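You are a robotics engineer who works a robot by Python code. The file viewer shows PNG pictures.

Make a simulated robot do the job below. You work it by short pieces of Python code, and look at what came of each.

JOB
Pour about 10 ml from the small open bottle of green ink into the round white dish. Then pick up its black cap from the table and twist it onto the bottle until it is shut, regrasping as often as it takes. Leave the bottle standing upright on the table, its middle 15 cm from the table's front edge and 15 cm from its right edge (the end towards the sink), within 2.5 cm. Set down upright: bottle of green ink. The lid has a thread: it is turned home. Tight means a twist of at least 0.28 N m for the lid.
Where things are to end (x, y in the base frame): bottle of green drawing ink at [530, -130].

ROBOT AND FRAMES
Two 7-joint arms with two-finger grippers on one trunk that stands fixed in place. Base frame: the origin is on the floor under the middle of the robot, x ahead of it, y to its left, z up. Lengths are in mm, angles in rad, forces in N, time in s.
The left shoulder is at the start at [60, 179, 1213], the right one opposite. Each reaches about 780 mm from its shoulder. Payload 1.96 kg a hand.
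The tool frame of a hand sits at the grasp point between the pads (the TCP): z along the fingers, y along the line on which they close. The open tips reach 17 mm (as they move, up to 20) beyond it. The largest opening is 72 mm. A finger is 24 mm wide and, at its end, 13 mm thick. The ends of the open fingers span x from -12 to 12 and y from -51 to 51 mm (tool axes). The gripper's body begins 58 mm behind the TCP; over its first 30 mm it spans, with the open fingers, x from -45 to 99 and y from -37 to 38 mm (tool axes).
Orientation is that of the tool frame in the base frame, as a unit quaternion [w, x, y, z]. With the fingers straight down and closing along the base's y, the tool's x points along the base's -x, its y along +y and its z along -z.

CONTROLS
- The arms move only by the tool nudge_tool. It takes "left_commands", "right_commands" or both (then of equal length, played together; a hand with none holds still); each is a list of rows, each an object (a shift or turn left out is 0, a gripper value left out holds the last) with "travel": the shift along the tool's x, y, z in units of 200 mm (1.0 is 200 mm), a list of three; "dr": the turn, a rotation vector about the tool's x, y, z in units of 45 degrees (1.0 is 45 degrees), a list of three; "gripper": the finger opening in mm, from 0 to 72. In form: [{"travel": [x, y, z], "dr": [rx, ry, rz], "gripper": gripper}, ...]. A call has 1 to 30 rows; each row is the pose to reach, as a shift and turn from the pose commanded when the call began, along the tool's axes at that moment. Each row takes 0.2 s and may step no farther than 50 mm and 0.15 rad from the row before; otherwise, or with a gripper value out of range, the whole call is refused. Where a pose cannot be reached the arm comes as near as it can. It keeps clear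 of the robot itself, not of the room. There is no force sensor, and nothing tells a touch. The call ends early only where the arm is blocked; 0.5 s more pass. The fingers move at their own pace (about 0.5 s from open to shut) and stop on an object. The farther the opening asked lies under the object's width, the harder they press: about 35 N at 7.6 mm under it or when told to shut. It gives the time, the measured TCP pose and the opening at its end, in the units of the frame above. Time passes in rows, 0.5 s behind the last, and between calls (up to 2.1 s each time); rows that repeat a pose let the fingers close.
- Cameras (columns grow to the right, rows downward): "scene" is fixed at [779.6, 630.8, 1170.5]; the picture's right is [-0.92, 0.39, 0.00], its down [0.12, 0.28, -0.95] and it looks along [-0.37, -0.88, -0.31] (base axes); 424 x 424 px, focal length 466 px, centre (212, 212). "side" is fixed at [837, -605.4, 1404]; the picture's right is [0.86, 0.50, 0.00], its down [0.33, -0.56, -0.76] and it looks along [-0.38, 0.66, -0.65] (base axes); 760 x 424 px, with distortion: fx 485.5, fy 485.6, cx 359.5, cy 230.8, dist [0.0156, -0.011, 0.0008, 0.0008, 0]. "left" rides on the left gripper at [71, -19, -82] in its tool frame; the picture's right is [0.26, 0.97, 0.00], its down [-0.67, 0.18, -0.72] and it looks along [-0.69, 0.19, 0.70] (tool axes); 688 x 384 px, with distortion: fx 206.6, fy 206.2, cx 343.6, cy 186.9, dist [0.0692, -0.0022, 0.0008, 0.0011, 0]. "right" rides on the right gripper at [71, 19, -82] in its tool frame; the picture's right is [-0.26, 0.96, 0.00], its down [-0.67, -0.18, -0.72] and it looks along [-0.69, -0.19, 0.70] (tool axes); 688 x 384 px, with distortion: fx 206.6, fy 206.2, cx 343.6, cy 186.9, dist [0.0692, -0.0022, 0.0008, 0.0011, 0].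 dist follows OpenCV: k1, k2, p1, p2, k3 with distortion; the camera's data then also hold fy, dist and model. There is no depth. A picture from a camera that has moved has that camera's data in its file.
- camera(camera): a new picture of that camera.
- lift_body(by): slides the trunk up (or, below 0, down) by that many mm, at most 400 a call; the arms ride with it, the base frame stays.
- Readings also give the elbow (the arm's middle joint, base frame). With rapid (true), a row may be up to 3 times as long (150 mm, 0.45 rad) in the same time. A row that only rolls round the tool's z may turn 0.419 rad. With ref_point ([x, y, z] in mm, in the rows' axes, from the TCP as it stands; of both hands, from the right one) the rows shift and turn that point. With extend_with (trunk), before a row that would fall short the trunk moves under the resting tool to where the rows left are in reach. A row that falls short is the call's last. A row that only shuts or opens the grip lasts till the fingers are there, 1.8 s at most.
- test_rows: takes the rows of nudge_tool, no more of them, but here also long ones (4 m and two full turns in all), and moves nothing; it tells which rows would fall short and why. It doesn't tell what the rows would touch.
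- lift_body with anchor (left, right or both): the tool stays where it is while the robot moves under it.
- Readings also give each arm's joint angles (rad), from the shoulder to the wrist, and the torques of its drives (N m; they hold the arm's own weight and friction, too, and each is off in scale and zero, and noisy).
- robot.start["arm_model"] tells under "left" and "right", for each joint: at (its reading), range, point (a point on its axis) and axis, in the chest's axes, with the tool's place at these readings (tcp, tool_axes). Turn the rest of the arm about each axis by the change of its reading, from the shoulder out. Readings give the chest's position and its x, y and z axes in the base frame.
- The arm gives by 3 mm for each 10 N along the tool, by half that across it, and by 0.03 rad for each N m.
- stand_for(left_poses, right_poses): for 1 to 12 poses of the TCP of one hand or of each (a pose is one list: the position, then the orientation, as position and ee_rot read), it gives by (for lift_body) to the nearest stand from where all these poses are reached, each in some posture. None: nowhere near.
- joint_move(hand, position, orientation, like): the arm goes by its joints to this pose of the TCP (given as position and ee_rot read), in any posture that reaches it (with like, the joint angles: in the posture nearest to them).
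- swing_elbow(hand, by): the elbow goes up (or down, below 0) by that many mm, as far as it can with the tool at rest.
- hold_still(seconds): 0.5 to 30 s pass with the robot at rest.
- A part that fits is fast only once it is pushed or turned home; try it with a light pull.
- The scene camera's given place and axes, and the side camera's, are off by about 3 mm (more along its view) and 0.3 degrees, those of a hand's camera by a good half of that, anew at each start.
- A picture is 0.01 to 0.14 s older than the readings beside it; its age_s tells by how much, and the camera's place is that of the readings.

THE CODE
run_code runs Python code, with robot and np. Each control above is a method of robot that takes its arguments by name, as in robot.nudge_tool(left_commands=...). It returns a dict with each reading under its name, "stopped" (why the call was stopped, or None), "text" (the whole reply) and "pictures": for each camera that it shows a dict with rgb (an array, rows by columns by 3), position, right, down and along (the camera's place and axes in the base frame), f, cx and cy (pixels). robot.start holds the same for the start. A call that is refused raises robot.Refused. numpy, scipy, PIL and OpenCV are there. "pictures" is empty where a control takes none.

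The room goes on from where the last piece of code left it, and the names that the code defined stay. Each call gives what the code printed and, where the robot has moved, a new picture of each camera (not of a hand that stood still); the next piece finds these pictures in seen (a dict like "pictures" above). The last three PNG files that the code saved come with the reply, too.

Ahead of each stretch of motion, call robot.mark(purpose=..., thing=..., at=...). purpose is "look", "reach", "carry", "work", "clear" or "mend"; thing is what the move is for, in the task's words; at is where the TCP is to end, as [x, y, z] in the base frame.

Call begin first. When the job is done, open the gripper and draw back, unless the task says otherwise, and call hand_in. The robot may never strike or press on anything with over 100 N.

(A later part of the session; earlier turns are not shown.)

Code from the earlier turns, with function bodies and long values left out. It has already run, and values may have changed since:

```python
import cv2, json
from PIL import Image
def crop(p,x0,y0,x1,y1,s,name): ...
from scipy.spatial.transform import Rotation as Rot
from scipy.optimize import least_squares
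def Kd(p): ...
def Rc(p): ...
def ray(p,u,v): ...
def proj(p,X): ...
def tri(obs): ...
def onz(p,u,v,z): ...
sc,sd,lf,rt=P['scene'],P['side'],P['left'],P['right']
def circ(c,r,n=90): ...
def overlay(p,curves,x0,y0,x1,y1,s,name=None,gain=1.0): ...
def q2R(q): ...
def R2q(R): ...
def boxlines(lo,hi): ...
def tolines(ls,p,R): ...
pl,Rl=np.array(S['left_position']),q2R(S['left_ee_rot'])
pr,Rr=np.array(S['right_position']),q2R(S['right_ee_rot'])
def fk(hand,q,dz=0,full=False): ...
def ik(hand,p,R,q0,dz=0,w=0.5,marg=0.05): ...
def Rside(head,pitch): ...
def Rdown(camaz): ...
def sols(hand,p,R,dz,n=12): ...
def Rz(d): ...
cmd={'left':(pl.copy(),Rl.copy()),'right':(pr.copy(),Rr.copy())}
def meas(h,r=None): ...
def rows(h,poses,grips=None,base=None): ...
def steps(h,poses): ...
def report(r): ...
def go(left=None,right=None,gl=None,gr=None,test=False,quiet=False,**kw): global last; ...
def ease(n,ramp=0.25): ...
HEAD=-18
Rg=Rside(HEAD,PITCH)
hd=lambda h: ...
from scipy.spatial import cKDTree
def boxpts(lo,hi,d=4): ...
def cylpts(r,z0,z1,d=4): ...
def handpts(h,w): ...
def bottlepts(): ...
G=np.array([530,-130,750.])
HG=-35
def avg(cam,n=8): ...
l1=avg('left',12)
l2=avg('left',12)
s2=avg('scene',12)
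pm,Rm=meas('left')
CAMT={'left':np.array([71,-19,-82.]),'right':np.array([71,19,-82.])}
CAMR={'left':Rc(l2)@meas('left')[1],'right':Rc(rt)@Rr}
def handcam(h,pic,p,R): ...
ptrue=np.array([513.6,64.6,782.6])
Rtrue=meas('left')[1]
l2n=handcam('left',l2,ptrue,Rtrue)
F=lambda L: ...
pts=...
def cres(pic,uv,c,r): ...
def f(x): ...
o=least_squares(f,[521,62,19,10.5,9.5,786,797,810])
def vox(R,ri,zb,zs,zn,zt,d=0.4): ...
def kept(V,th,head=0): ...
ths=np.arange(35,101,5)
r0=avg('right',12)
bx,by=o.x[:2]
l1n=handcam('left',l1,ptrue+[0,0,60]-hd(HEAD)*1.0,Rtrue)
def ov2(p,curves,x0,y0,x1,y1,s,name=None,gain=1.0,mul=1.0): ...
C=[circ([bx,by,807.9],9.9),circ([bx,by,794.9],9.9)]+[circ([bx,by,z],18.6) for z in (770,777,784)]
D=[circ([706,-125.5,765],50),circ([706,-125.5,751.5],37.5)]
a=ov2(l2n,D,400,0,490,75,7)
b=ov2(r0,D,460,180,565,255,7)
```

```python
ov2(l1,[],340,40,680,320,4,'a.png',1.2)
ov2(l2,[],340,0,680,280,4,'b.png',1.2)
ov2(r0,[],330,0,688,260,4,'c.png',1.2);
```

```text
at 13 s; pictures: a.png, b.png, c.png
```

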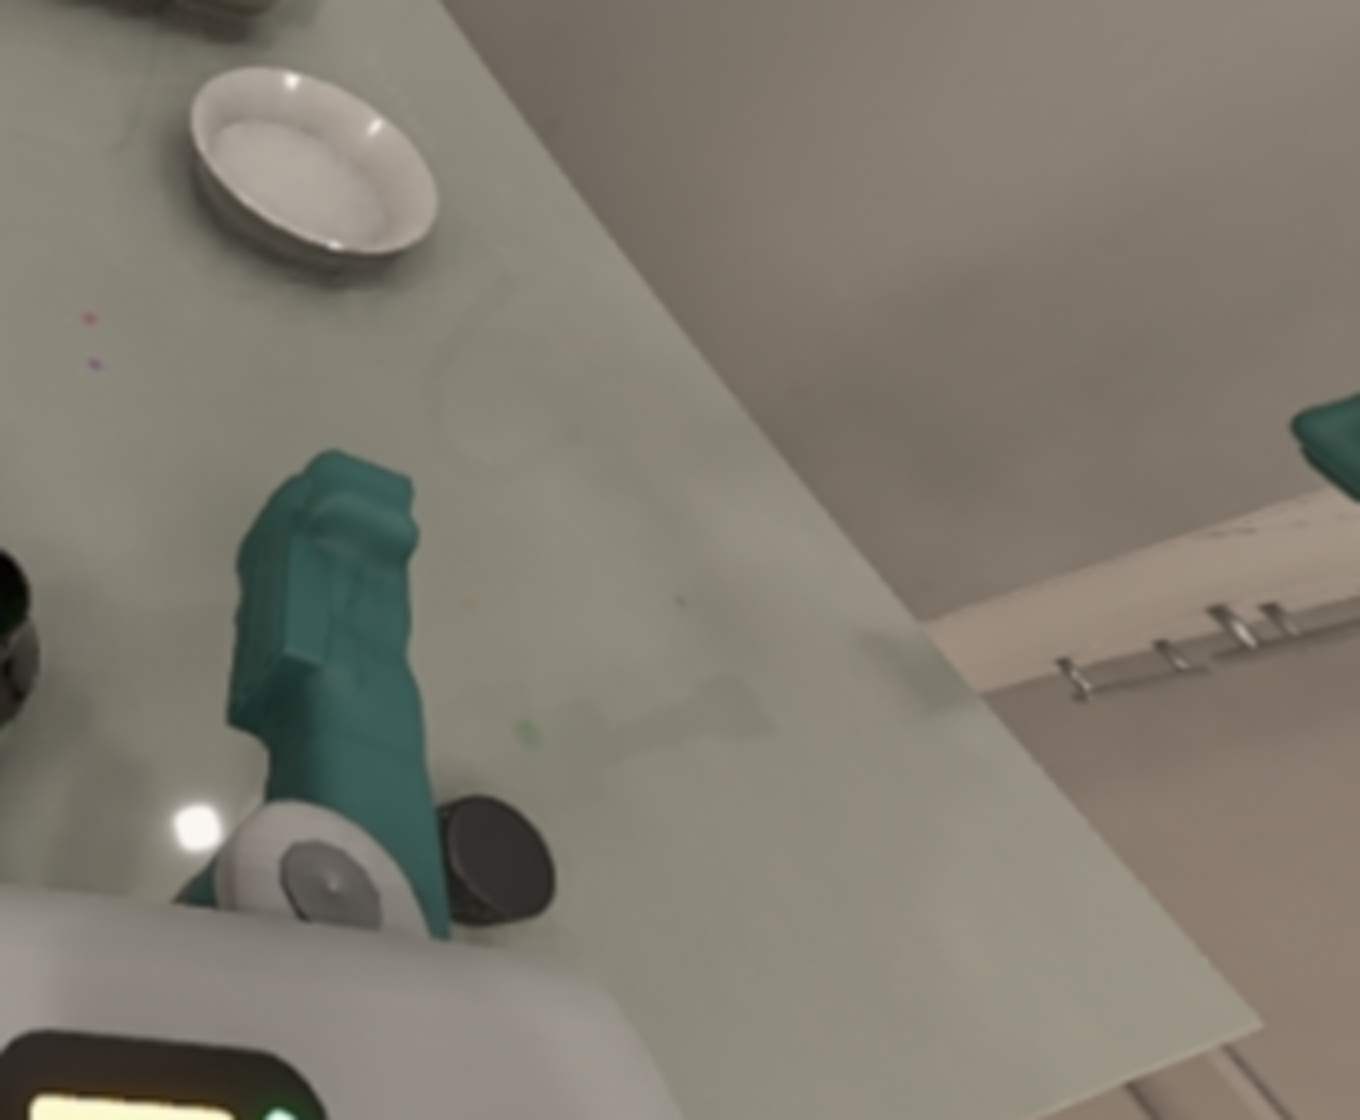

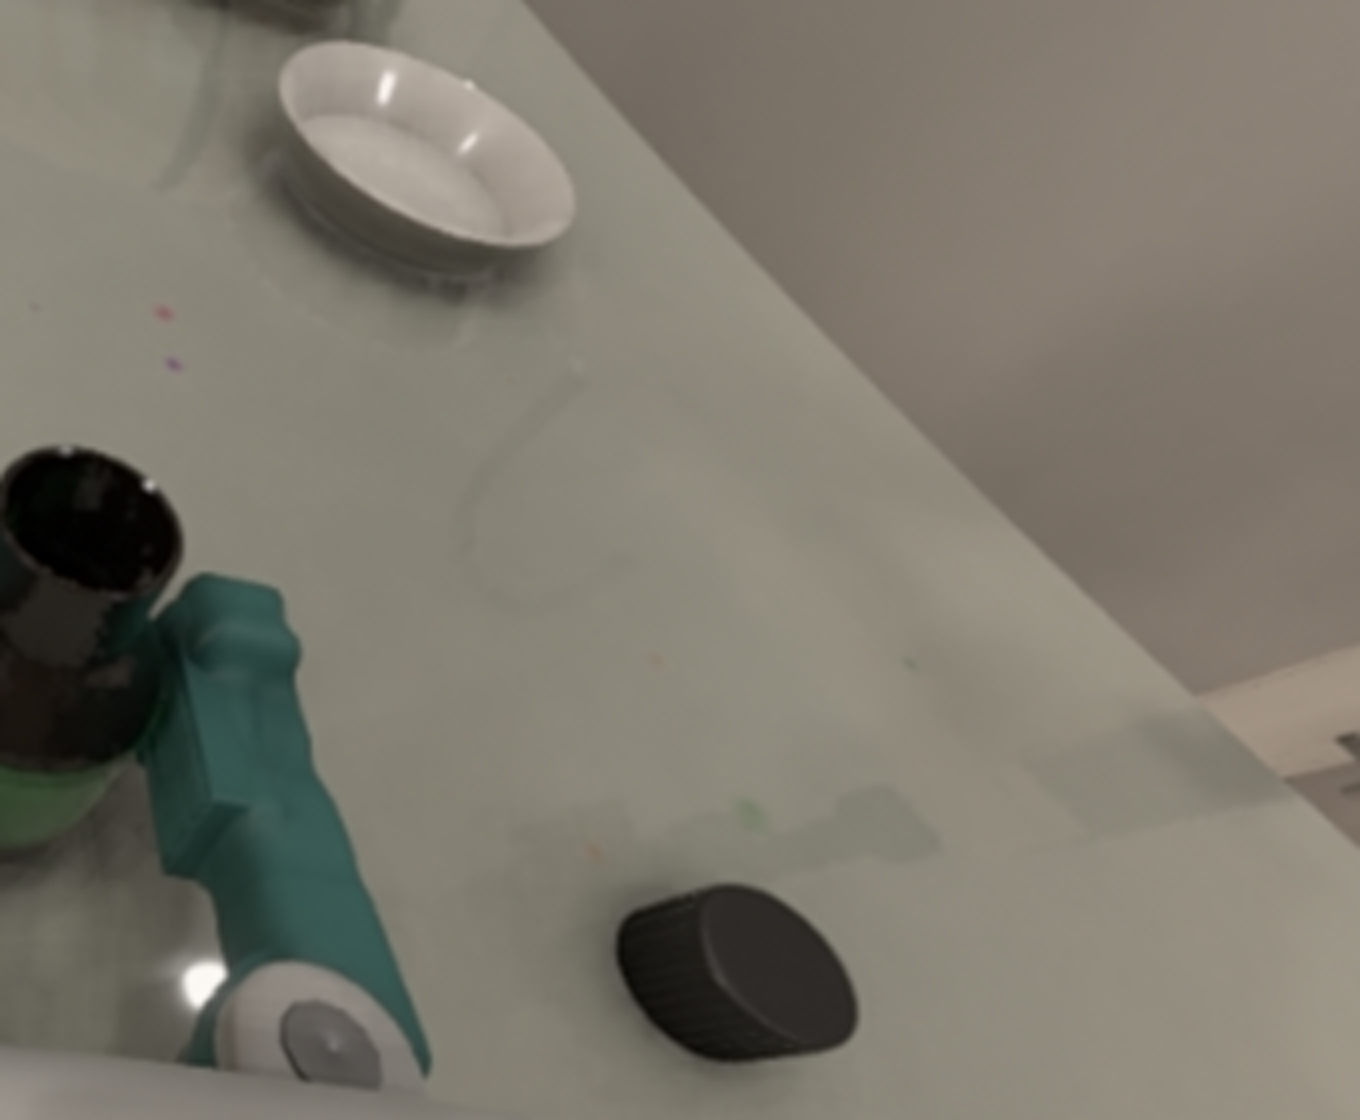

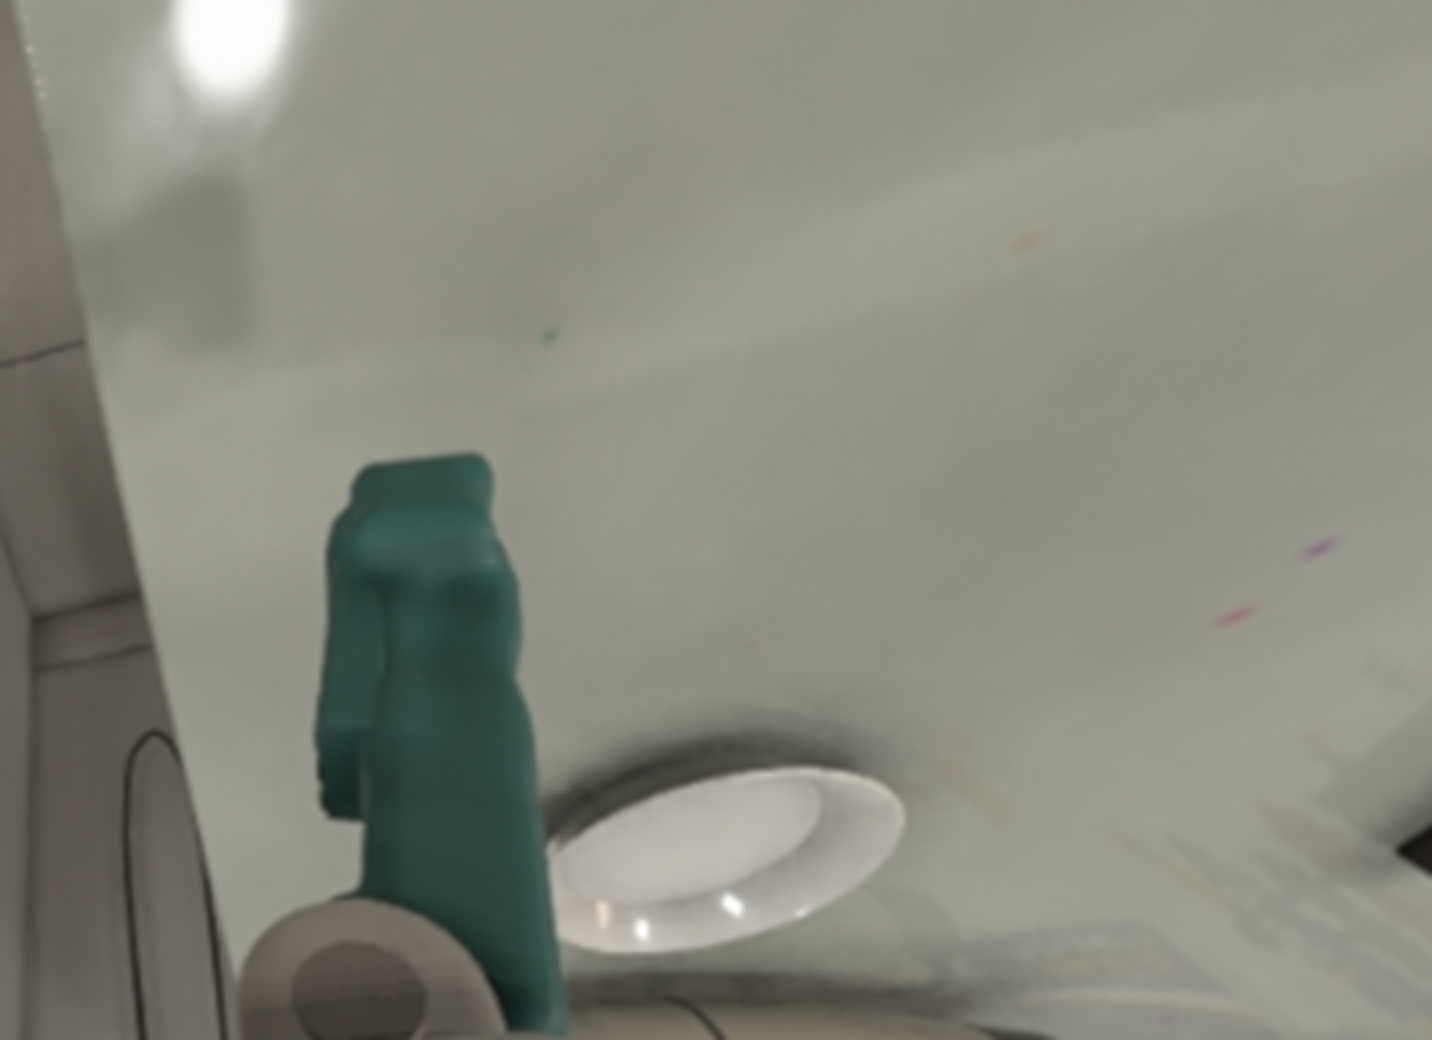

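```python
VIEW={'sc':sc,'sd':sd,'lf':handcam('left',lf,np.array([482.6,150.8,1093.3]),Rl),'l1':l1n,'l2':l2n,'r0':handcam('right',r0,np.array([496.1,-287.8,856.3]),Rr)}
def U(L,x0,y0,s): return np.atleast_2d(np.array(L,float))/s+[x0,y0]-0.5
A1=lambda *L:U(L,340,40,4);A2=lambda *L:U(L,340,0,4);AR=lambda *L:U(L,330,0,4);AD=lambda *L:U(L,200,150,3);AL=lambda *L:U(L,140,0,5);AS=lambda *L:U(L,190,275,10)
PO={'purple':[('sd',AD((661,399))),('lf',AL((523,461))),('l1',A1((95,365))),('l2',A2((173,365))),('r0',AR((1320,548)))],
'red':[('sd',AD((686.5,415))),('lf',AL((517,505))),('l1',A1((89,318))),('l2',A2((164,313))),('r0',AR((1235,617)))],
'g1':[('sd',AD((362,526))),('l1',A1((681,601))),('l2',A2((909,663))),('r0',AR((549,336)))],
'g2':[('sc',AS((118,196))),('l1',A1((526,733))),('l2',A2((748,813)))],
'or':[('l1',A1((469,605))),('l2',A2((656,661))),('r0',AR((1027,241))),('lf',AL((149,33)))],
'blue':[('sd',U((780,461),310,200,9)),('sc',AS((112,664))),('lf',AL((673,287)))],
'corner':[('sd',AD((66,544))),('l1',A1((1263,1024)))]}
CO={'rim':[('sd',U([(133,360),(200,210),(400,137),(620,200),(763,410),(690,585),(480,654),(250,570)],395,300,10)),('sc',U([(120,290),(240,158),(480,106),(712,212),(600,330),(350,394)],40,280,10)),
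 ('l1',A1((191,120),(250,67),(350,95),(438,200),(370,254),(260,215))),('l2',A2((279,85),(340,42),(470,86),(575,205),(510,247),(380,205))),('r0',AR((906,817),(810,767),(660,798),(640,952),(800,914))),('lf',AL((78,535),(155,470),(290,520),(379,635),(305,705),(170,655)))],
'floor':[('sd',U([(205,410),(280,283),(410,244),(570,290),(673,450)],395,300,10)),('sc',U([(210,310),(320,232),(480,202),(640,268)],40,280,10)),('l2',A2((340,115),(400,129),(470,180),(500,220))),('r0',AR((821,803),(780,860),(700,892),(620,903))),('lf',AL((143,540),(200,630),(300,667)))],
'captop':[('l2',A2((702,920),(735,884),(800,915),(857,1010),(830,1048),(760,1020),(720,970))),('l1',A1((446,825),(480,796),(530,825),(555,880),(525,917),(470,885))),('sd',U([(132,555),(197,505),(263,555),(197,598)],310,200,9)),('sc',AS((271,200),(345,160),(420,200),(345,234)))],
'capbot':[('l2',A2((617,950),(630,990),(670,1036),(720,1060))),('sd',U([(197,650)],310,200,9)),('sc',AS((345,303)))],
'mouth':[('l2',pts['mo']),('l1',U([(510,103),(352,230),(688,270),(560,392),(400,140),(640,170)],285,165,11)),('sd',U([(683,157),(730,125),(778,157)],310,200,9)),('sc',AS((261,365),(330,330),(398,365)))],
'base':[('l2',pts['ba']),('sd',U([(722,410)],310,200,9)),('sc',AS((328,760)))],
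'shoulder':[('l2',pts['sh']),('l1',U([(181,400),(210,520),(300,620),(450,667),(600,635),(715,430),(260,230)],285,165,11)),('sc',AS((202,503),(451,503))),('sd',U([(638,245),(813,245)],310,200,9))]}
def pert(p,d):
    q=dict(p);M=Rc(p);q['position']=np.array(p['position'])+M.T@d[:3];M2=Rot.from_rotvec(np.radians(d[3:])).as_matrix()@M;q['right'],q['down'],q['along']=M2;return q
names=list(PO)
def unpack(x):
    c=x[:42].reshape(7,6)
    V={'sc':pert(sc,c[0]),'sd':pert(sd,c[1]),'lf':pert(VIEW['lf'],c[2]+c[4]),'l1':pert(l1n,c[2]+c[5]),'l2':pert(l2n,c[2]+c[6]),'r0':pert(VIEW['r0'],c[3])}
    return c,V,x[42],x[43:57].reshape(7,2),x[57:]
def fb(x):
    c,V,zt,pp,g=unpack(x)
    res=[(c/np.array([[3,3,5,.3,.3,.3]]*2+[[1.7,1.7,2.5,.17,.17,.17],[2,2,2.7,.25,.25,.25]]+[[1,1,1,.15,.15,.15]]+[[.6,.6,.6,.1,.1,.1]]*2)).ravel(),[(zt-750)/1.0]]
    for n,xy in zip(names,pp):
        for v,uv in PO[n]: res.append((proj(V[v],[*xy,zt])[0]-uv[0])/0.4)
    dx,dy,dr,dz,fr,fz,cx,cy,cr,cz,bx,by,mr,mz,br,sz=g
    for n,(cc,r) in {'rim':([dx,dy,zt+dz],dr),'floor':([dx,dy,zt+fz],fr),'captop':([cx,cy,zt+cz],cr),'capbot':([cx,cy,zt],cr),'mouth':([bx,by,zt+mz],mr),'base':([bx,by,zt+.5],br-.3),'shoulder':([bx,by,zt+sz],br)}.items():
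        for v,uv in CO[n]:
            for u in uv:
                X=onz(V[v],u[0],u[1],cc[2]);d=X[:2]-cc[:2];n_=np.linalg.norm(d);Y=X.copy();Y[:2]=cc[:2]+d/n_*r
                a,b,t=proj(V[v],[X,Y,Y+np.r_[-d[1],d[0],0]/n_*0.1]);t=(t-b)/np.linalg.norm(t-b)
                res.append([((a-b)[0]*t[1]-(a-b)[1]*t[0])/0.5])
    return np.concatenate(res)
x0=np.r_[np.zeros(42),750,np.array([onz(VIEW[PO[n][0][0]],*PO[n][0][1][0],750)[:2] for n in names]).ravel(),706,-125,50,15,37,2,461,-63,13.5,15,521,61,11,58,19.5,35]
ob=least_squares(fb,x0,loss='soft_l1',max_nfev=25)
c,VC,zt,pp,gg=unpack(ob.x);print(c,zt,dict(zip(names,pp)));print(dict(zip('dx,dy,dr,dz,fr,fz,cx,cy,cr,cz,bx,by,mr,mz,br,sz'.split(','),np.round(gg,2).tolist())));print(np.sqrt(np.mean(ob.fun**2)),np.sort(np.abs(ob.fun))[-6:])
```

```text
[[-0.08  0.9  -5.19  0.02 -0.14  0.05]
 [ 1.46 -3.81 -0.29  0.12  0.04  0.08]
 [-0.6   0.63 -0.41  0.13 -0.04 -0.1 ]
 [ 0.14  1.07  1.88 -0.21 -0.1   0.08]
 [-0.26 -0.16 -0.1  -0.07  0.02  0.07]
 [ 0.81  0.67  0.38  0.06  0.1  -0.03]
 [-0.73 -0.37 -0.36  0.01 -0.25 -0.03]] 750.0521295807141 {'purple': array([623.06, -13.73]), 'red': array([642.33, -17.55]), 'g1': array([ 519.1 , -187.37]), 'g2': array([ 488.36, -103.13]), 'or': array([ 527.07, -107.37]), 'blue': array([547.07,  41.02]), 'corner': array([ 382.34, -280.6 ])}
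{'dx': 706.35, 'dy': -122.98, 'dr': 50.4, 'dz': 16.89, 'fr': 37.61, 'fz': 3.84, 'cx': 460.11, 'cy': -60.85, 'cr': 13.34, 'cz': 15.46, 'bx': 519.84, 'by': 62.25, 'mr': 10.81, 'mz': 58.74, 'br': 19.39, 'sz': 34.97}
0.6971163891712177 [1.81 1.87 2.19 2.41 2.49 2.81]
at 13 s; pictures: none, as the robot has not moved
```

```python
cmd['left']=(cmd['left'][0]+[-0.7,1.5,0.4],cmd['left'][1])
print(cmd['left'][0])
bt=Rg.T@(np.array([520.2,62.4,750])-cmd['left'][0]);ut=Rg.T@np.array([0,0,1.]);print(bt,ut)
DISH=np.array([706.4,-123.0,750]);HP_=-22
def tilt(R): return np.degrees(np.arccos((R@ut)[2]))
def psi_for(th):
    a=np.radians(15);return np.degrees(np.arccos((np.cos(np.radians(th))-np.sin(a)**2)/np.cos(a)**2))
def lipvec(R):
    u=R@ut;d=np.array([0,0,-1.])+u*u[2];d/=np.linalg.norm(d);return R@(bt+ut*58.7)+10.3*d
def Rpour(th): return Rside(HP_,15)@Rz(psi_for(th))
BP=np.vstack([cylpts(19.4,0,35,2),cylpts(15,40,41,2),cylpts(10.8,46,58.7,2)])
def held(p,R,w=37): return np.vstack([handpts('left',w)@R.T+p,(BP@Rg+bt)@R.T+p])
TD=cKDTree(np.vstack([circ(DISH+[0,0,z],r,200) for z,r in ((17,50.4),(17,48.5),(13,47),(9,43),(4,38))]))
u=Rpour(75)@ut;pd=np.r_[u[:2],0]/np.linalg.norm(u[:2]);print('pour dir',pd)
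LIP=DISH-pd*6
for th in (45,55,60,65,70,75,80,85):
    R=Rpour(th);out=[]
    for lz in (795,800,805,810,815,820):
        p=np.r_[LIP[:2],lz]-lipvec(R);W=held(p,R);out.append((round(TD.query(W)[0].min()),round(W[:,2].min()-750)))
    print(th,round(psi_for(th),1),p,out)
```

```text
[513.7   64.58 782.4 ]
[-29.52   0.06  15.01] [ 0.97  0.   -0.26]
pour dir [-0.56 -0.83  0.  ]
45 46.7 [716.33 -91.5  809.27] [(0, -3), (0, 2), (0, 7), (0, 12), (4, 17), (8, 22)]
55 57.1 [717.9  -90.35 814.19] [(0, 2), (1, 7), (1, 12), (2, 17), (7, 22), (12, 27)]
60 62.3 [718.57 -90.1  816.74] [(1, 4), (0, 9), (2, 14), (6, 19), (11, 24), (16, 29)]
65 67.6 [719.16 -90.07 819.34] [(1, 6), (2, 11), (7, 16), (11, 21), (16, 26), (19, 31)]
70 72.9 [719.65 -90.26 821.95] [(2, 9), (7, 14), (10, 19), (12, 24), (15, 29), (19, 34)]
75 78.1 [720.04 -90.66 824.56] [(3, 12), (7, 17), (8, 22), (12, 27), (16, 32), (21, 37)]
80 83.4 [720.32 -91.28 827.16] [(3, 15), (5, 20), (9, 25), (13, 30), (18, 35), (23, 40)]
85 88.8 [720.49 -92.12 829.71] [(2, 18), (6, 23), (11, 28), (16, 33), (21, 38), (26, 43)]
at 13 s; pictures: none, as the robot has not moved
```

```python
def lipz(th): return np.interp(th,[45,55,60,65,70,75],[821,816,812,807,803.5,801.5])
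def ppour(th):
    R=Rpour(th);return (np.r_[LIP[:2],lipz(th)]-lipvec(R),R)
def sm(t,a,b):
    s=np.clip((t-a)/(b-a),0,1);return s*s*(3-2*s)
p0=cmd['left'][0];pe,Re=ppour(61);ps=psi_for(61)
path=[]
for i in range(1,31):
    xy=p0[:2]+(pe[:2]-p0[:2])*sm(i,2,22)
    z=p0[2]+(832-p0[2])*sm(i,0,9)+(pe[2]-832)*sm(i,19,30)
    path.append((np.r_[xy,z],Rside(HEAD+(HP_-HEAD)*sm(i,2,22),15)@Rz(ps*sm(i,14,30))))
print(steps('left',path),[ (round(TD.query(held(*a))[0].min()),round(tilt(a[1]))) for a in path[10::2]])
t=go(left=path,test=True)
if 'every row' in t['text']:
    robot.mark(purpose='carry',thing='bottle of green ink',at=pe.tolist())
    r=go(left=path)
```

```text
(np.float64(19.195033653723396), 0.10332344352230913) [(91, 0), (58, 0), (35, 1), (31, 6), (31, 14), (29, 25), (22, 36), (15, 47), (10, 55), (8, 60)]
every row is in reach
t 20.1 stopped None chest z 1031.3
left [717.4 -89.  810.3] err [-1.3   1.08  2.04] [-0.36  0.17  0.1 ] grip 27.5 
   q [-0.19  1.43  0.41  0.92 -0.04 -0.48  1.65] tau [ -0.09 -16.91   2.55  -5.93  -0.21  -0.98   0.01]
right [ 496.1 -287.2  856.6] err [ 0.1  0.5 -0.1] [0. 0. 0.] grip 72.0 
   q [ 0.19  0.64 -0.07  1.65  0.06  0.85 -0.28] tau [  0.36 -19.42  -0.36  -6.59   0.11   0.18  -0.04]
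at 20 s; pictures: scene, left, side
```

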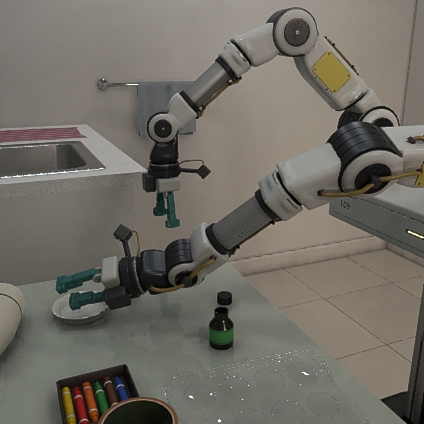

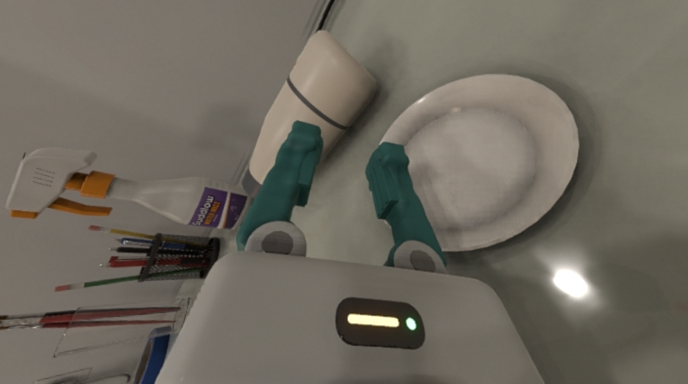

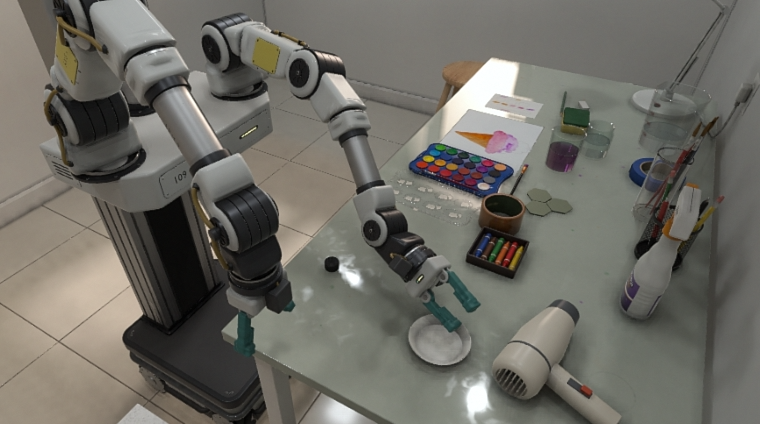

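```python
l3=avg('left',10); s3=avg('scene',10); d3=avg('side',10)
def fx(pic,k): 
    q=dict(VC[k]);q['rgb']=pic['rgb'];return q
def bcirc(x,y,z=750): return [circ([x,y,z],19.4),circ([x,y,z+35],19.4),circ([x,y,z+45.7],10.8),circ([x,y,z+58.7],10.8)]
def ov3(p,curves,x0,y0,x1,y1,s,name=None,gain=1.0,mul=1.0):
    q=dict(p);q['rgb']=np.clip(p['rgb']*mul,0,255);q['cx']=p['cx']+0.5;q['cy']=p['cy']+0.5
    return overlay(q,curves,x0,y0,x1,y1,s,name,gain)
C=bcirc(519.84,62.25)
a=ov3(fx(s3,'sc'),C,190,280,260,365,8,None,1.5);b=ov3(fx(s2,'sc'),C,190,280,260,365,8,None,1.5)
Image.fromarray(np.hstack([a,b])).save('a.png')
ov3(l3,[],230,105,460,285,5,'b.png',1.8)
ov3(d3,[],395,250,495,370,8,'c.png',1.5);
```

```text
at 20 s; pictures: a.png, b.png, c.png
```

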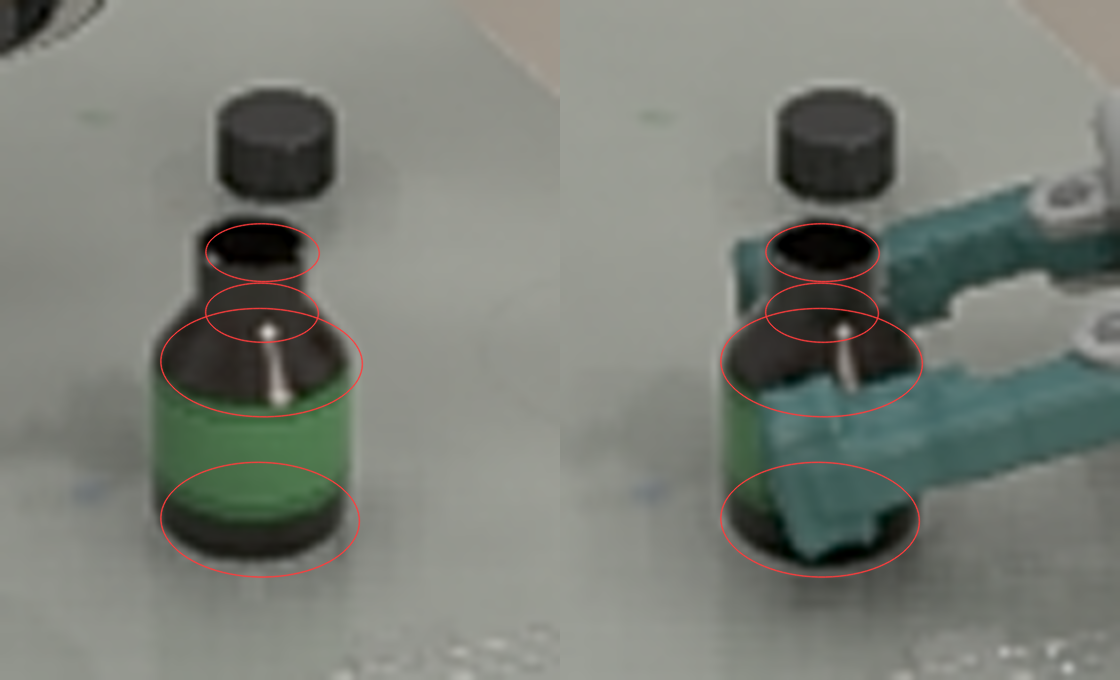

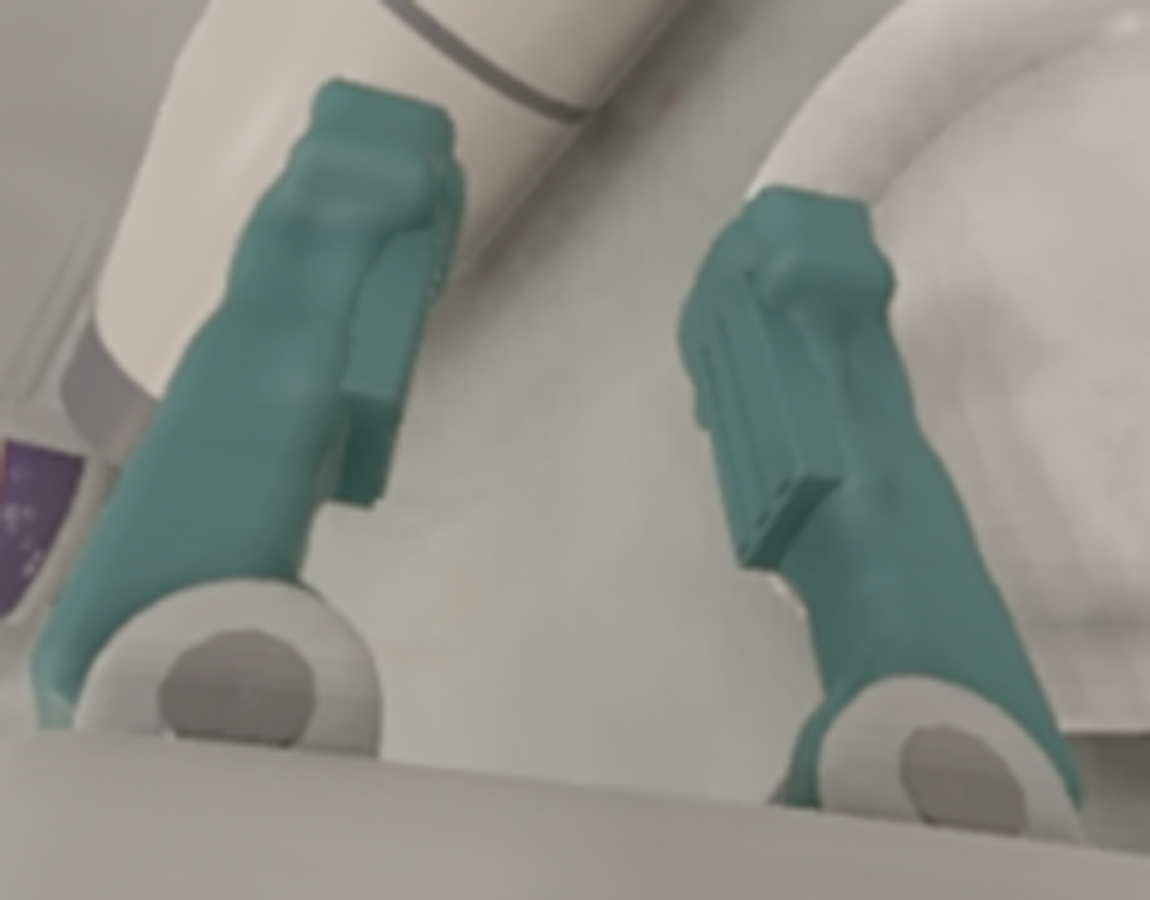

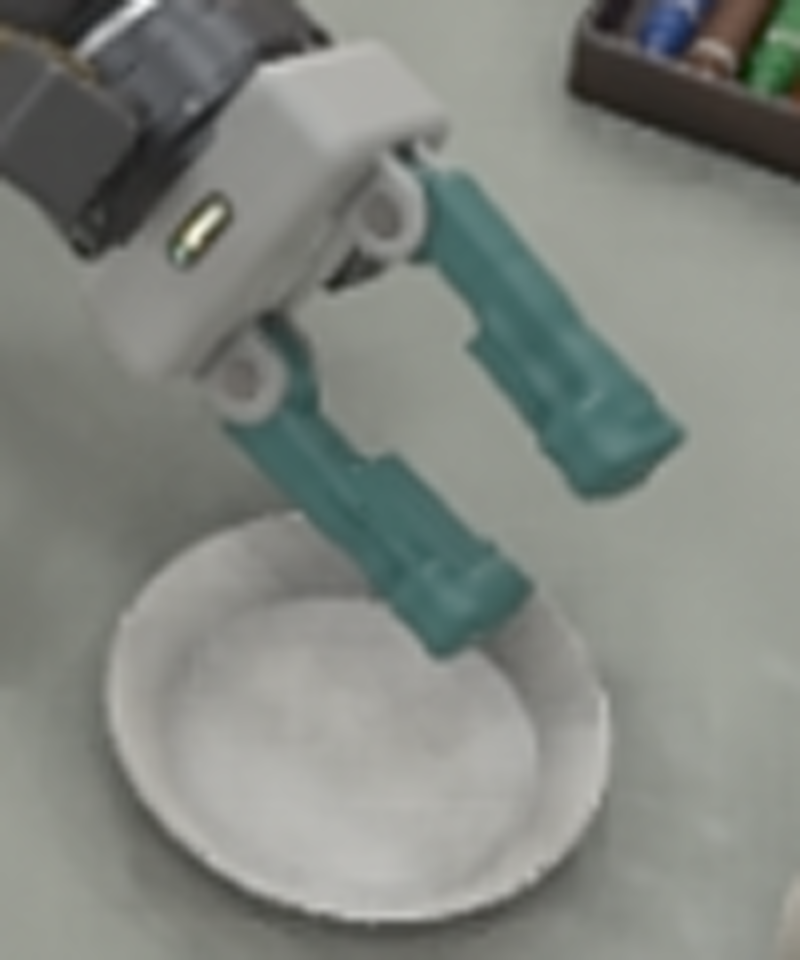

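```python
def gray(p): return p['rgb'].astype(np.float32).mean(2)
def shift(pa,pb,x0,y0,x1,y1):
    A=gray(pa);Bm=gray(pb);best=None
    def f(d):
        W=cv2.warpAffine(Bm,np.array([[1,0,-d[0]],[0,1,-d[1]]],np.float32),Bm.shape[::-1],flags=cv2.INTER_CUBIC)
        a=A[y0:y1,x0:x1];w=W[y0:y1,x0:x1];return (a/a.mean()-w/w.mean()).ravel()
    g=[(np.square(f((a,b))).sum(),a,b) for a in np.arange(-3,3,.125) for b in np.arange(-3,3,.125)]
    return min(g)[1:]
print('bottle',shift(sc,s3,206,315,240,354),'cap',shift(sc,s3,213,287,236,305))
uv=proj(VC['sc'],[519.84,62.25,775])[0]
d=shift(sc,s3,206,315,240,354);B1=onz(VC['sc'],uv[0]+d[0],uv[1]+d[1],775);print(B1)
# camera housing of the left hand against the model
cr=CAMR['left']
for ext in ([-13,-13,-24,13,13,0],):
    L=[l@cr+CAMT['left'] for l in boxlines(ext[:3],ext[3:])]+boxlines([-45,-20,-91],[-22,20,-58])+boxlines([-22,-38,-88],[22,38,-58])
    print(np.vstack(L[:6]).max(0),np.vstack(L[:6]).min(0))
ov3(fx(s2,'sc'),tolines(L,ptrue,Rtrue),235,250,315,355,9,'a.png',1.6)
pm,Rm=cmd['left']
ov3(fx(d3,'sd'),tolines(L,pm,Rm),365,235,465,325,9,'b.png',1.6)
Lr=[l@CAMR['right']+CAMT['right'] for l in boxlines(ext[:3],ext[3:])]+L[6:]
ov3(fx(d3,'sd'),tolines(Lr,*cmd['right']),205,240,315,360,8,'c.png',1.8);
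```

```text
bottle (np.float64(-1.375), np.float64(-1.25)) cap (np.float64(0.0), np.float64(0.0))
[520.35  58.23 775.  ]
[ 99.73  -4.06 -72.69] [  58.84  -38.38 -108.1 ]
at 20 s; pictures: a.png, b.png, c.png
```

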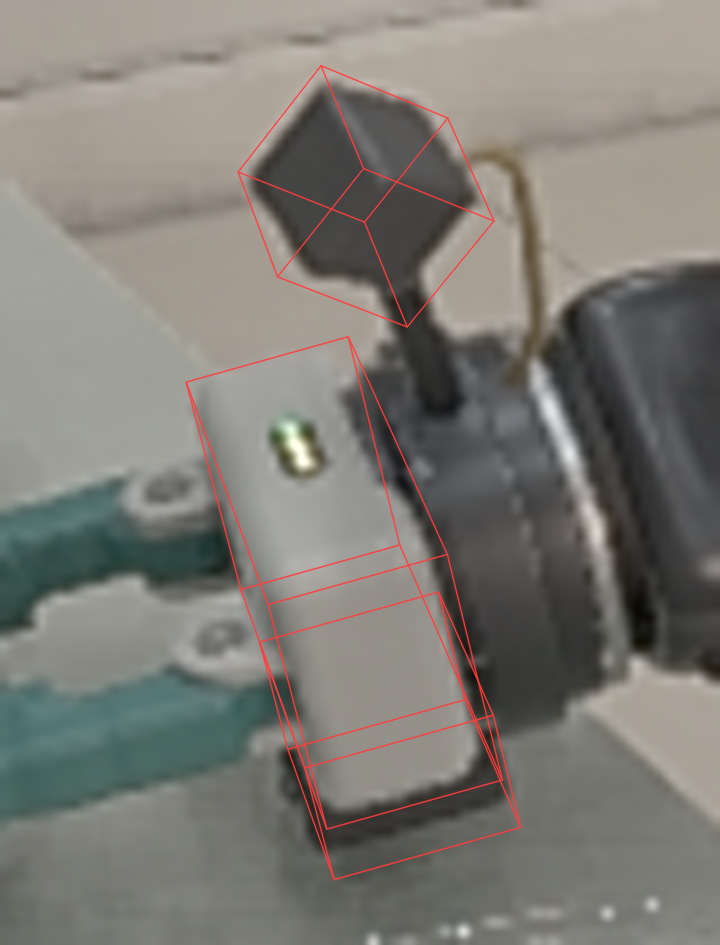

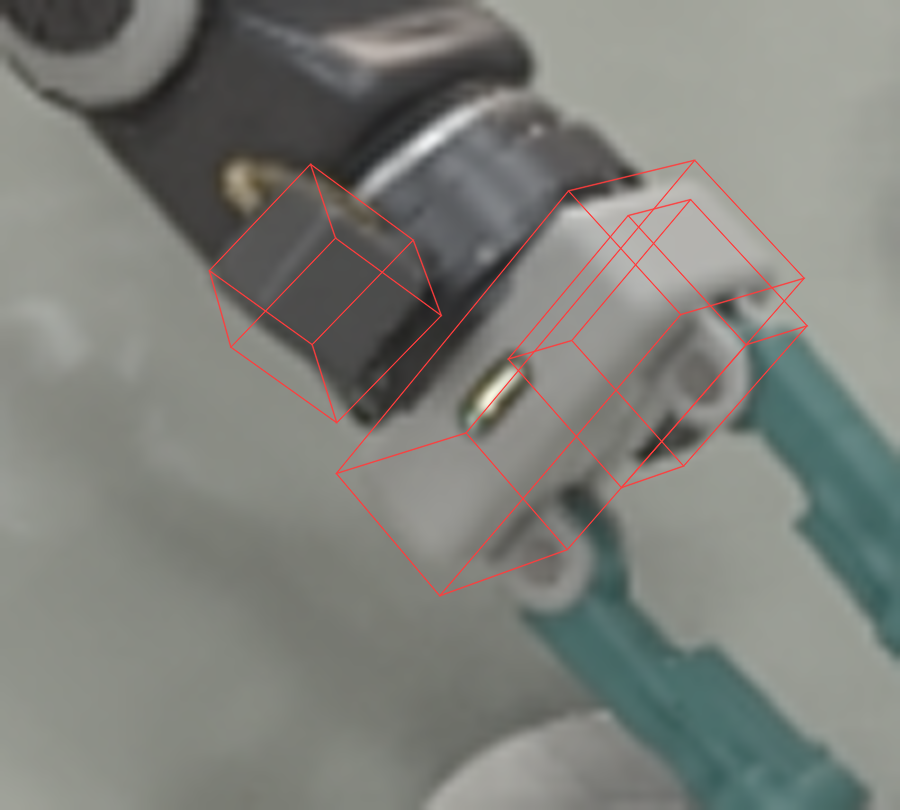

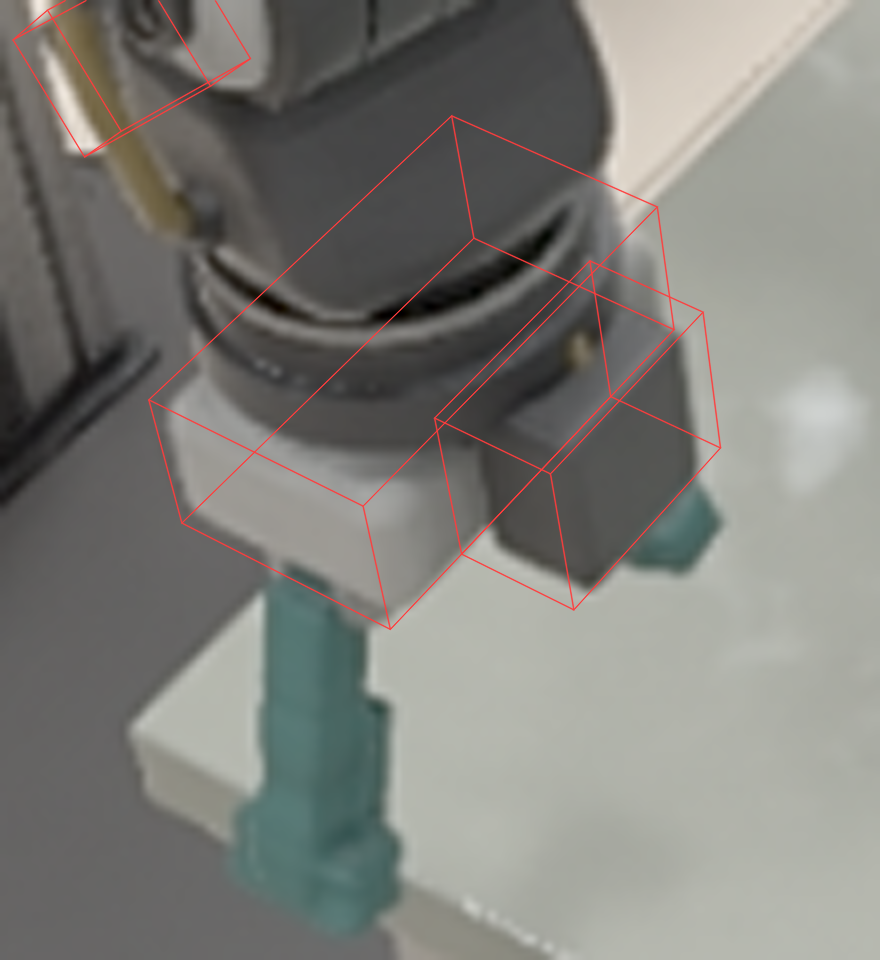

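```python
def handpts(h,w):
    s=1 if h=='right' else -1
    parts=[boxpts([-21,-37,-88],[21,37,-58],3),boxpts([-45,-15,-91],[-21,15,-58],3),cylpts(37,-120,-88),cylpts(46,-228,-120)]
    parts.append(boxpts([-12,-12,-23],[12,12,0],2)@CAMR[h]+CAMT[h])
    for sg in (1,-1):
        f=np.vstack([boxpts([-12,w/2,0],[12,w/2+14,19],2),boxpts([-8,w/2,-58],[8,w/2+15,0],3)])
        f[:,1]+=(f[:,2]<0)*(-f[:,2]/48)*(14-w/2); f=np.vstack([f,boxpts([-11,9,-58],[11,27,-40],3)]);f[:,1]*=sg; parts.append(f)
    return np.vstack(parts)
PITCH=18;Rg=Rside(HEAD,PITCH);B1=np.array([520.4,58.3,750])
pg=B1-hd(HEAD)*3.5*np.cos(np.radians(PITCH))+[0,0,28.3]
p0,R0=cmd['left'];T=cKDTree(BP+B1)
path=[];g=[]
for i in range(1,31):
    xy=p0[:2]+(pg[:2]-p0[:2])*sm(i,1,22)
    z=p0[2]+(852-p0[2])*sm(i,0,11)+(pg[2]-852)*sm(i,17,30)
    path.append((np.r_[xy,z],Rside(HP_+(HEAD-HP_)*sm(i,1,22),15+3*sm(i,1,20))@Rz(ps*(1-sm(i,0,16)))));g.append(66 if i>2 else None)
HP=handpts('left',66)
print(steps('left',path),[(round(T.query(HP@R.T+p)[0].min()),round((HP@R.T+p)[:,2].min()-750,1)) for p,R in path[1::2]])
pG=G-hd(HG)*3.3+[0,0,28.3];RG=Rside(HG,PITCH)
TL=cKDTree(handpts('left',37)@RG.T+pG)
print([(az,round(TL.query(handpts('right',36)@Rdown(az).T+G+[0,0,70])[0].min(),1)) for az in range(0,-200,-15)])
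t=go(left=path,gl=g,test=True)
if 'every row' in t['text']:
    robot.mark(purpose='mend',thing='bottle of green ink',at=pg.tolist())
    r=go(left=path,gl=g)
```

```text
(np.float64(17.90190947101862), 0.10462206616311263) [(37, np.float64(11.9)), (41, np.float64(23.1)), (44, np.float64(38.5)), (44, np.float64(55.2)), (40, np.float64(69.3)), (29, np.float64(73.9)), (18, np.float64(75.6)), (23, np.float64(76.7)), (36, np.float64(75.8)), (28, np.float64(67.2)), (23, np.float64(52.8)), (17, np.float64(36.0)), (14, np.float64(20.1)), (12, np.float64(8.1)), (12, np.float64(3.4))]
[(0, np.float64(5.9)), (-15, np.float64(7.8)), (-30, np.float64(1.9)), (-45, np.float64(4.0)), (-60, np.float64(2.6)), (-75, np.float64(4.3)), (-90, np.float64(4.9)), (-105, np.float64(5.9)), (-120, np.float64(5.0)), (-135, np.float64(5.1)), (-150, np.float64(5.9)), (-165, np.float64(5.6)), (-180, np.float64(5.9)), (-195, np.float64(7.0))]
every row is in reach
t 26.4 stopped None chest z 1032.1
left [516.1  60.2 778.2] err [-1.13  0.87 -0.1 ] [-0.16 -0.25 -0.44] grip 65.6 
   q [ 0.57  1.27  0.69  2.1  -0.31 -1.09  2.44] tau [  0.03 -10.3    5.11  -0.88  -0.67  -0.86  -0.02]
right [ 496.5 -287.1  857. ] err [0.5 0.6 0.3] [0. 0. 0.] grip 72.0 
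   q [ 0.19  0.65 -0.07  1.64  0.06  0.85 -0.28] tau [  0.33 -19.17  -0.34  -7.01   0.05   0.21   0.  ]
at 26 s; pictures: scene, left, side
```

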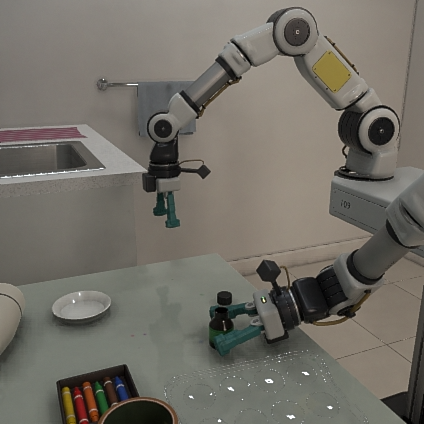

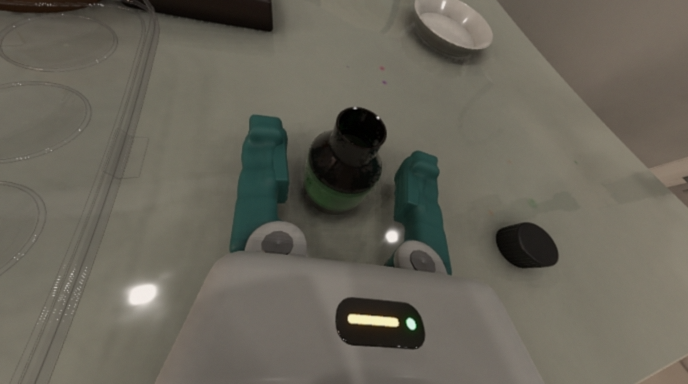

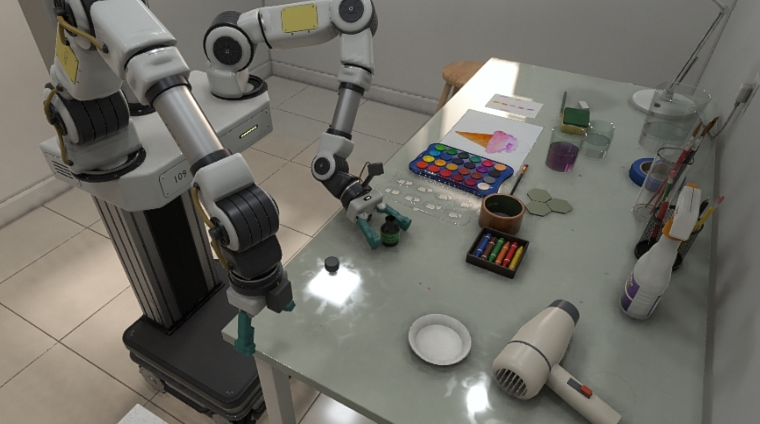

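```python
l4=avg('left',8)
CAL={'left':c[2].copy(),'right':c[3].copy()}
def hc(h,pic,p,R): return pert(handcam(h,pic,p,R),CAL[h])
pm,Rm=meas('left');pt=(pm+cmd['left'][0])/2
l4n=hc('left',l4,pt,Rm)
ov3(l4n,bcirc(*B1[:2]),275,100,425,225,7,'a.png',1.8)
print(Rm.T@(B1+[0,0,27]-pt))
for zt_ in (3.5,5,6.5):
  for dz_ in (70,72):
    pG=G-hd(HG)*zt_*0.95+[0,0,28.3]
    A_=handpts('left',37);TL=cKDTree(A_@RG.T+pG);H_=handpts('right',36);o_=[]
    for az in range(0,-200,-15):
        d_,i_=TL.query(H_@Rdown(az).T+G+[0,0,dz_]);k=d_.argmin();o_.append(round(float(d_[k]),1))
        if az==-30: print(H_[k],A_[i_[k]])
    print(zt_,dz_,o_)
```

```text
[0.03 0.21 4.19]
[-45. -15. -58.] [ 81.71 -11.55 -73.41]
3.5 70 [5.9, 7.8, 2.0, 4.0, 2.7, 4.3, 4.9, 5.9, 5.0, 5.2, 5.9, 5.6, 5.9, 7.0]
[-45. -15. -58.] [ 81.71 -11.55 -73.41]
3.5 72 [7.9, 9.8, 2.3, 3.9, 2.5, 5.1, 5.2, 6.4, 5.4, 5.5, 6.5, 6.1, 7.9, 8.4]
[-45. -15. -58.] [ 81.71 -11.55 -73.41]
5 70 [6.5, 8.3, 3.3, 5.3, 3.8, 5.7, 6.3, 6.3, 5.7, 5.9, 6.5, 6.0, 6.5, 6.5]
[-45. -15. -58.] [ 82.23  -9.62 -73.4 ]
5 72 [8.3, 10.1, 3.4, 5.2, 3.7, 6.3, 6.6, 7.7, 6.7, 6.7, 7.8, 7.4, 8.3, 8.0]
[-45. -15. -58.] [ 81.71 -11.55 -73.41]
6.5 70 [6.8, 8.7, 4.7, 6.6, 5.1, 6.5, 6.8, 6.8, 6.0, 6.4, 6.8, 6.5, 6.8, 6.3]
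[-45. -15. -58.] [ 82.23  -9.62 -73.4 ]
6.5 72 [8.8, 10.7, 4.7, 6.6, 5.0, 7.6, 8.0, 8.7, 7.9, 7.9, 8.8, 8.3, 8.8, 7.6]
at 26 s; pictures: a.png
```

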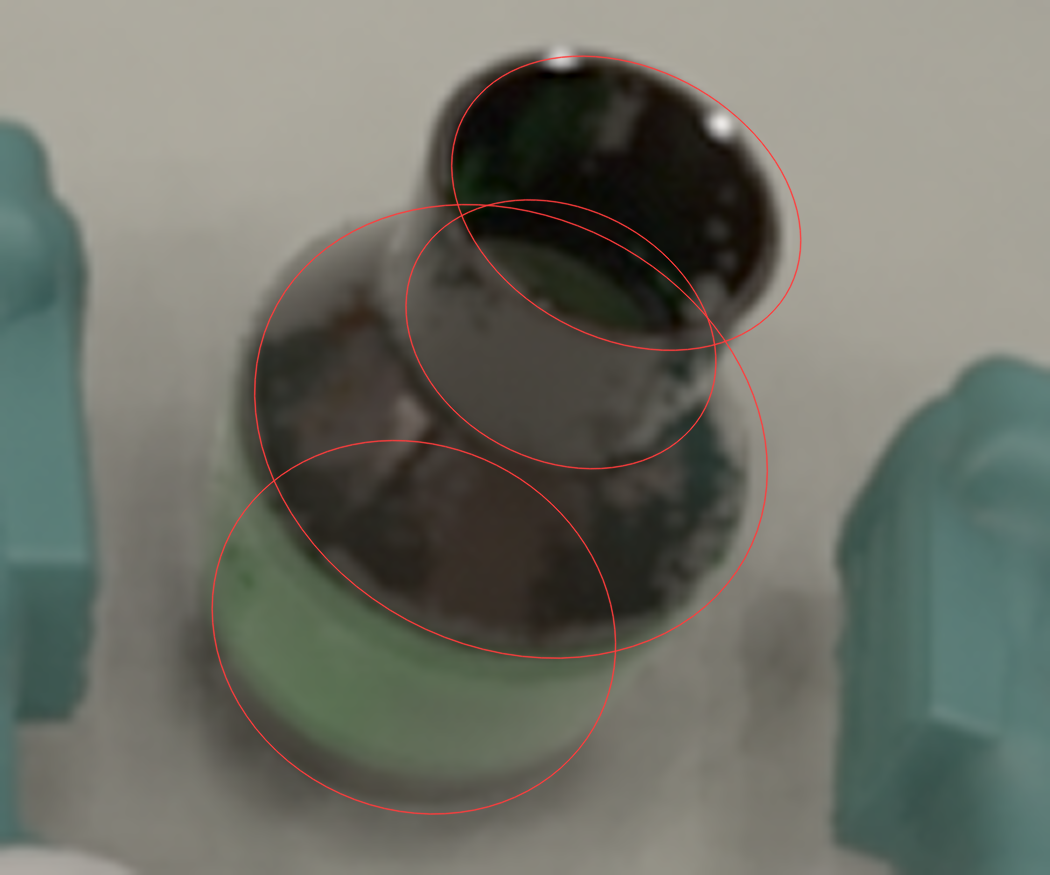

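```python
p0=cmd['left'][0]
path=[(p0,Rg)]*3+[(p0+[0,0,25*s],Rg) for s in ease(7,0.4)]
robot.mark(purpose='mend',thing='bottle of green ink',at=path[-1][0].tolist())
r=go(left=path,gl=0)
```

```text
t 29.1 stopped None chest z 1032.1
left [516.2  60.6 803.9] err [-1.03  1.27  0.6 ] [-0.23 -0.17  0.07] grip 35.9 
   q [ 0.59  1.2   0.74  2.16 -0.26 -1.06  2.42] tau [  0.   -10.65   5.37  -1.47  -0.84  -0.95   0.01]
right [ 496.5 -287.1  857. ] err [0.5 0.6 0.3] [0. 0. 0.] grip 72.0 
   q [ 0.19  0.65 -0.07  1.64  0.06  0.85 -0.28] tau [  0.43 -19.25  -0.18  -6.82   0.08   0.21  -0.01]
at 29 s; pictures: scene, left, side
```

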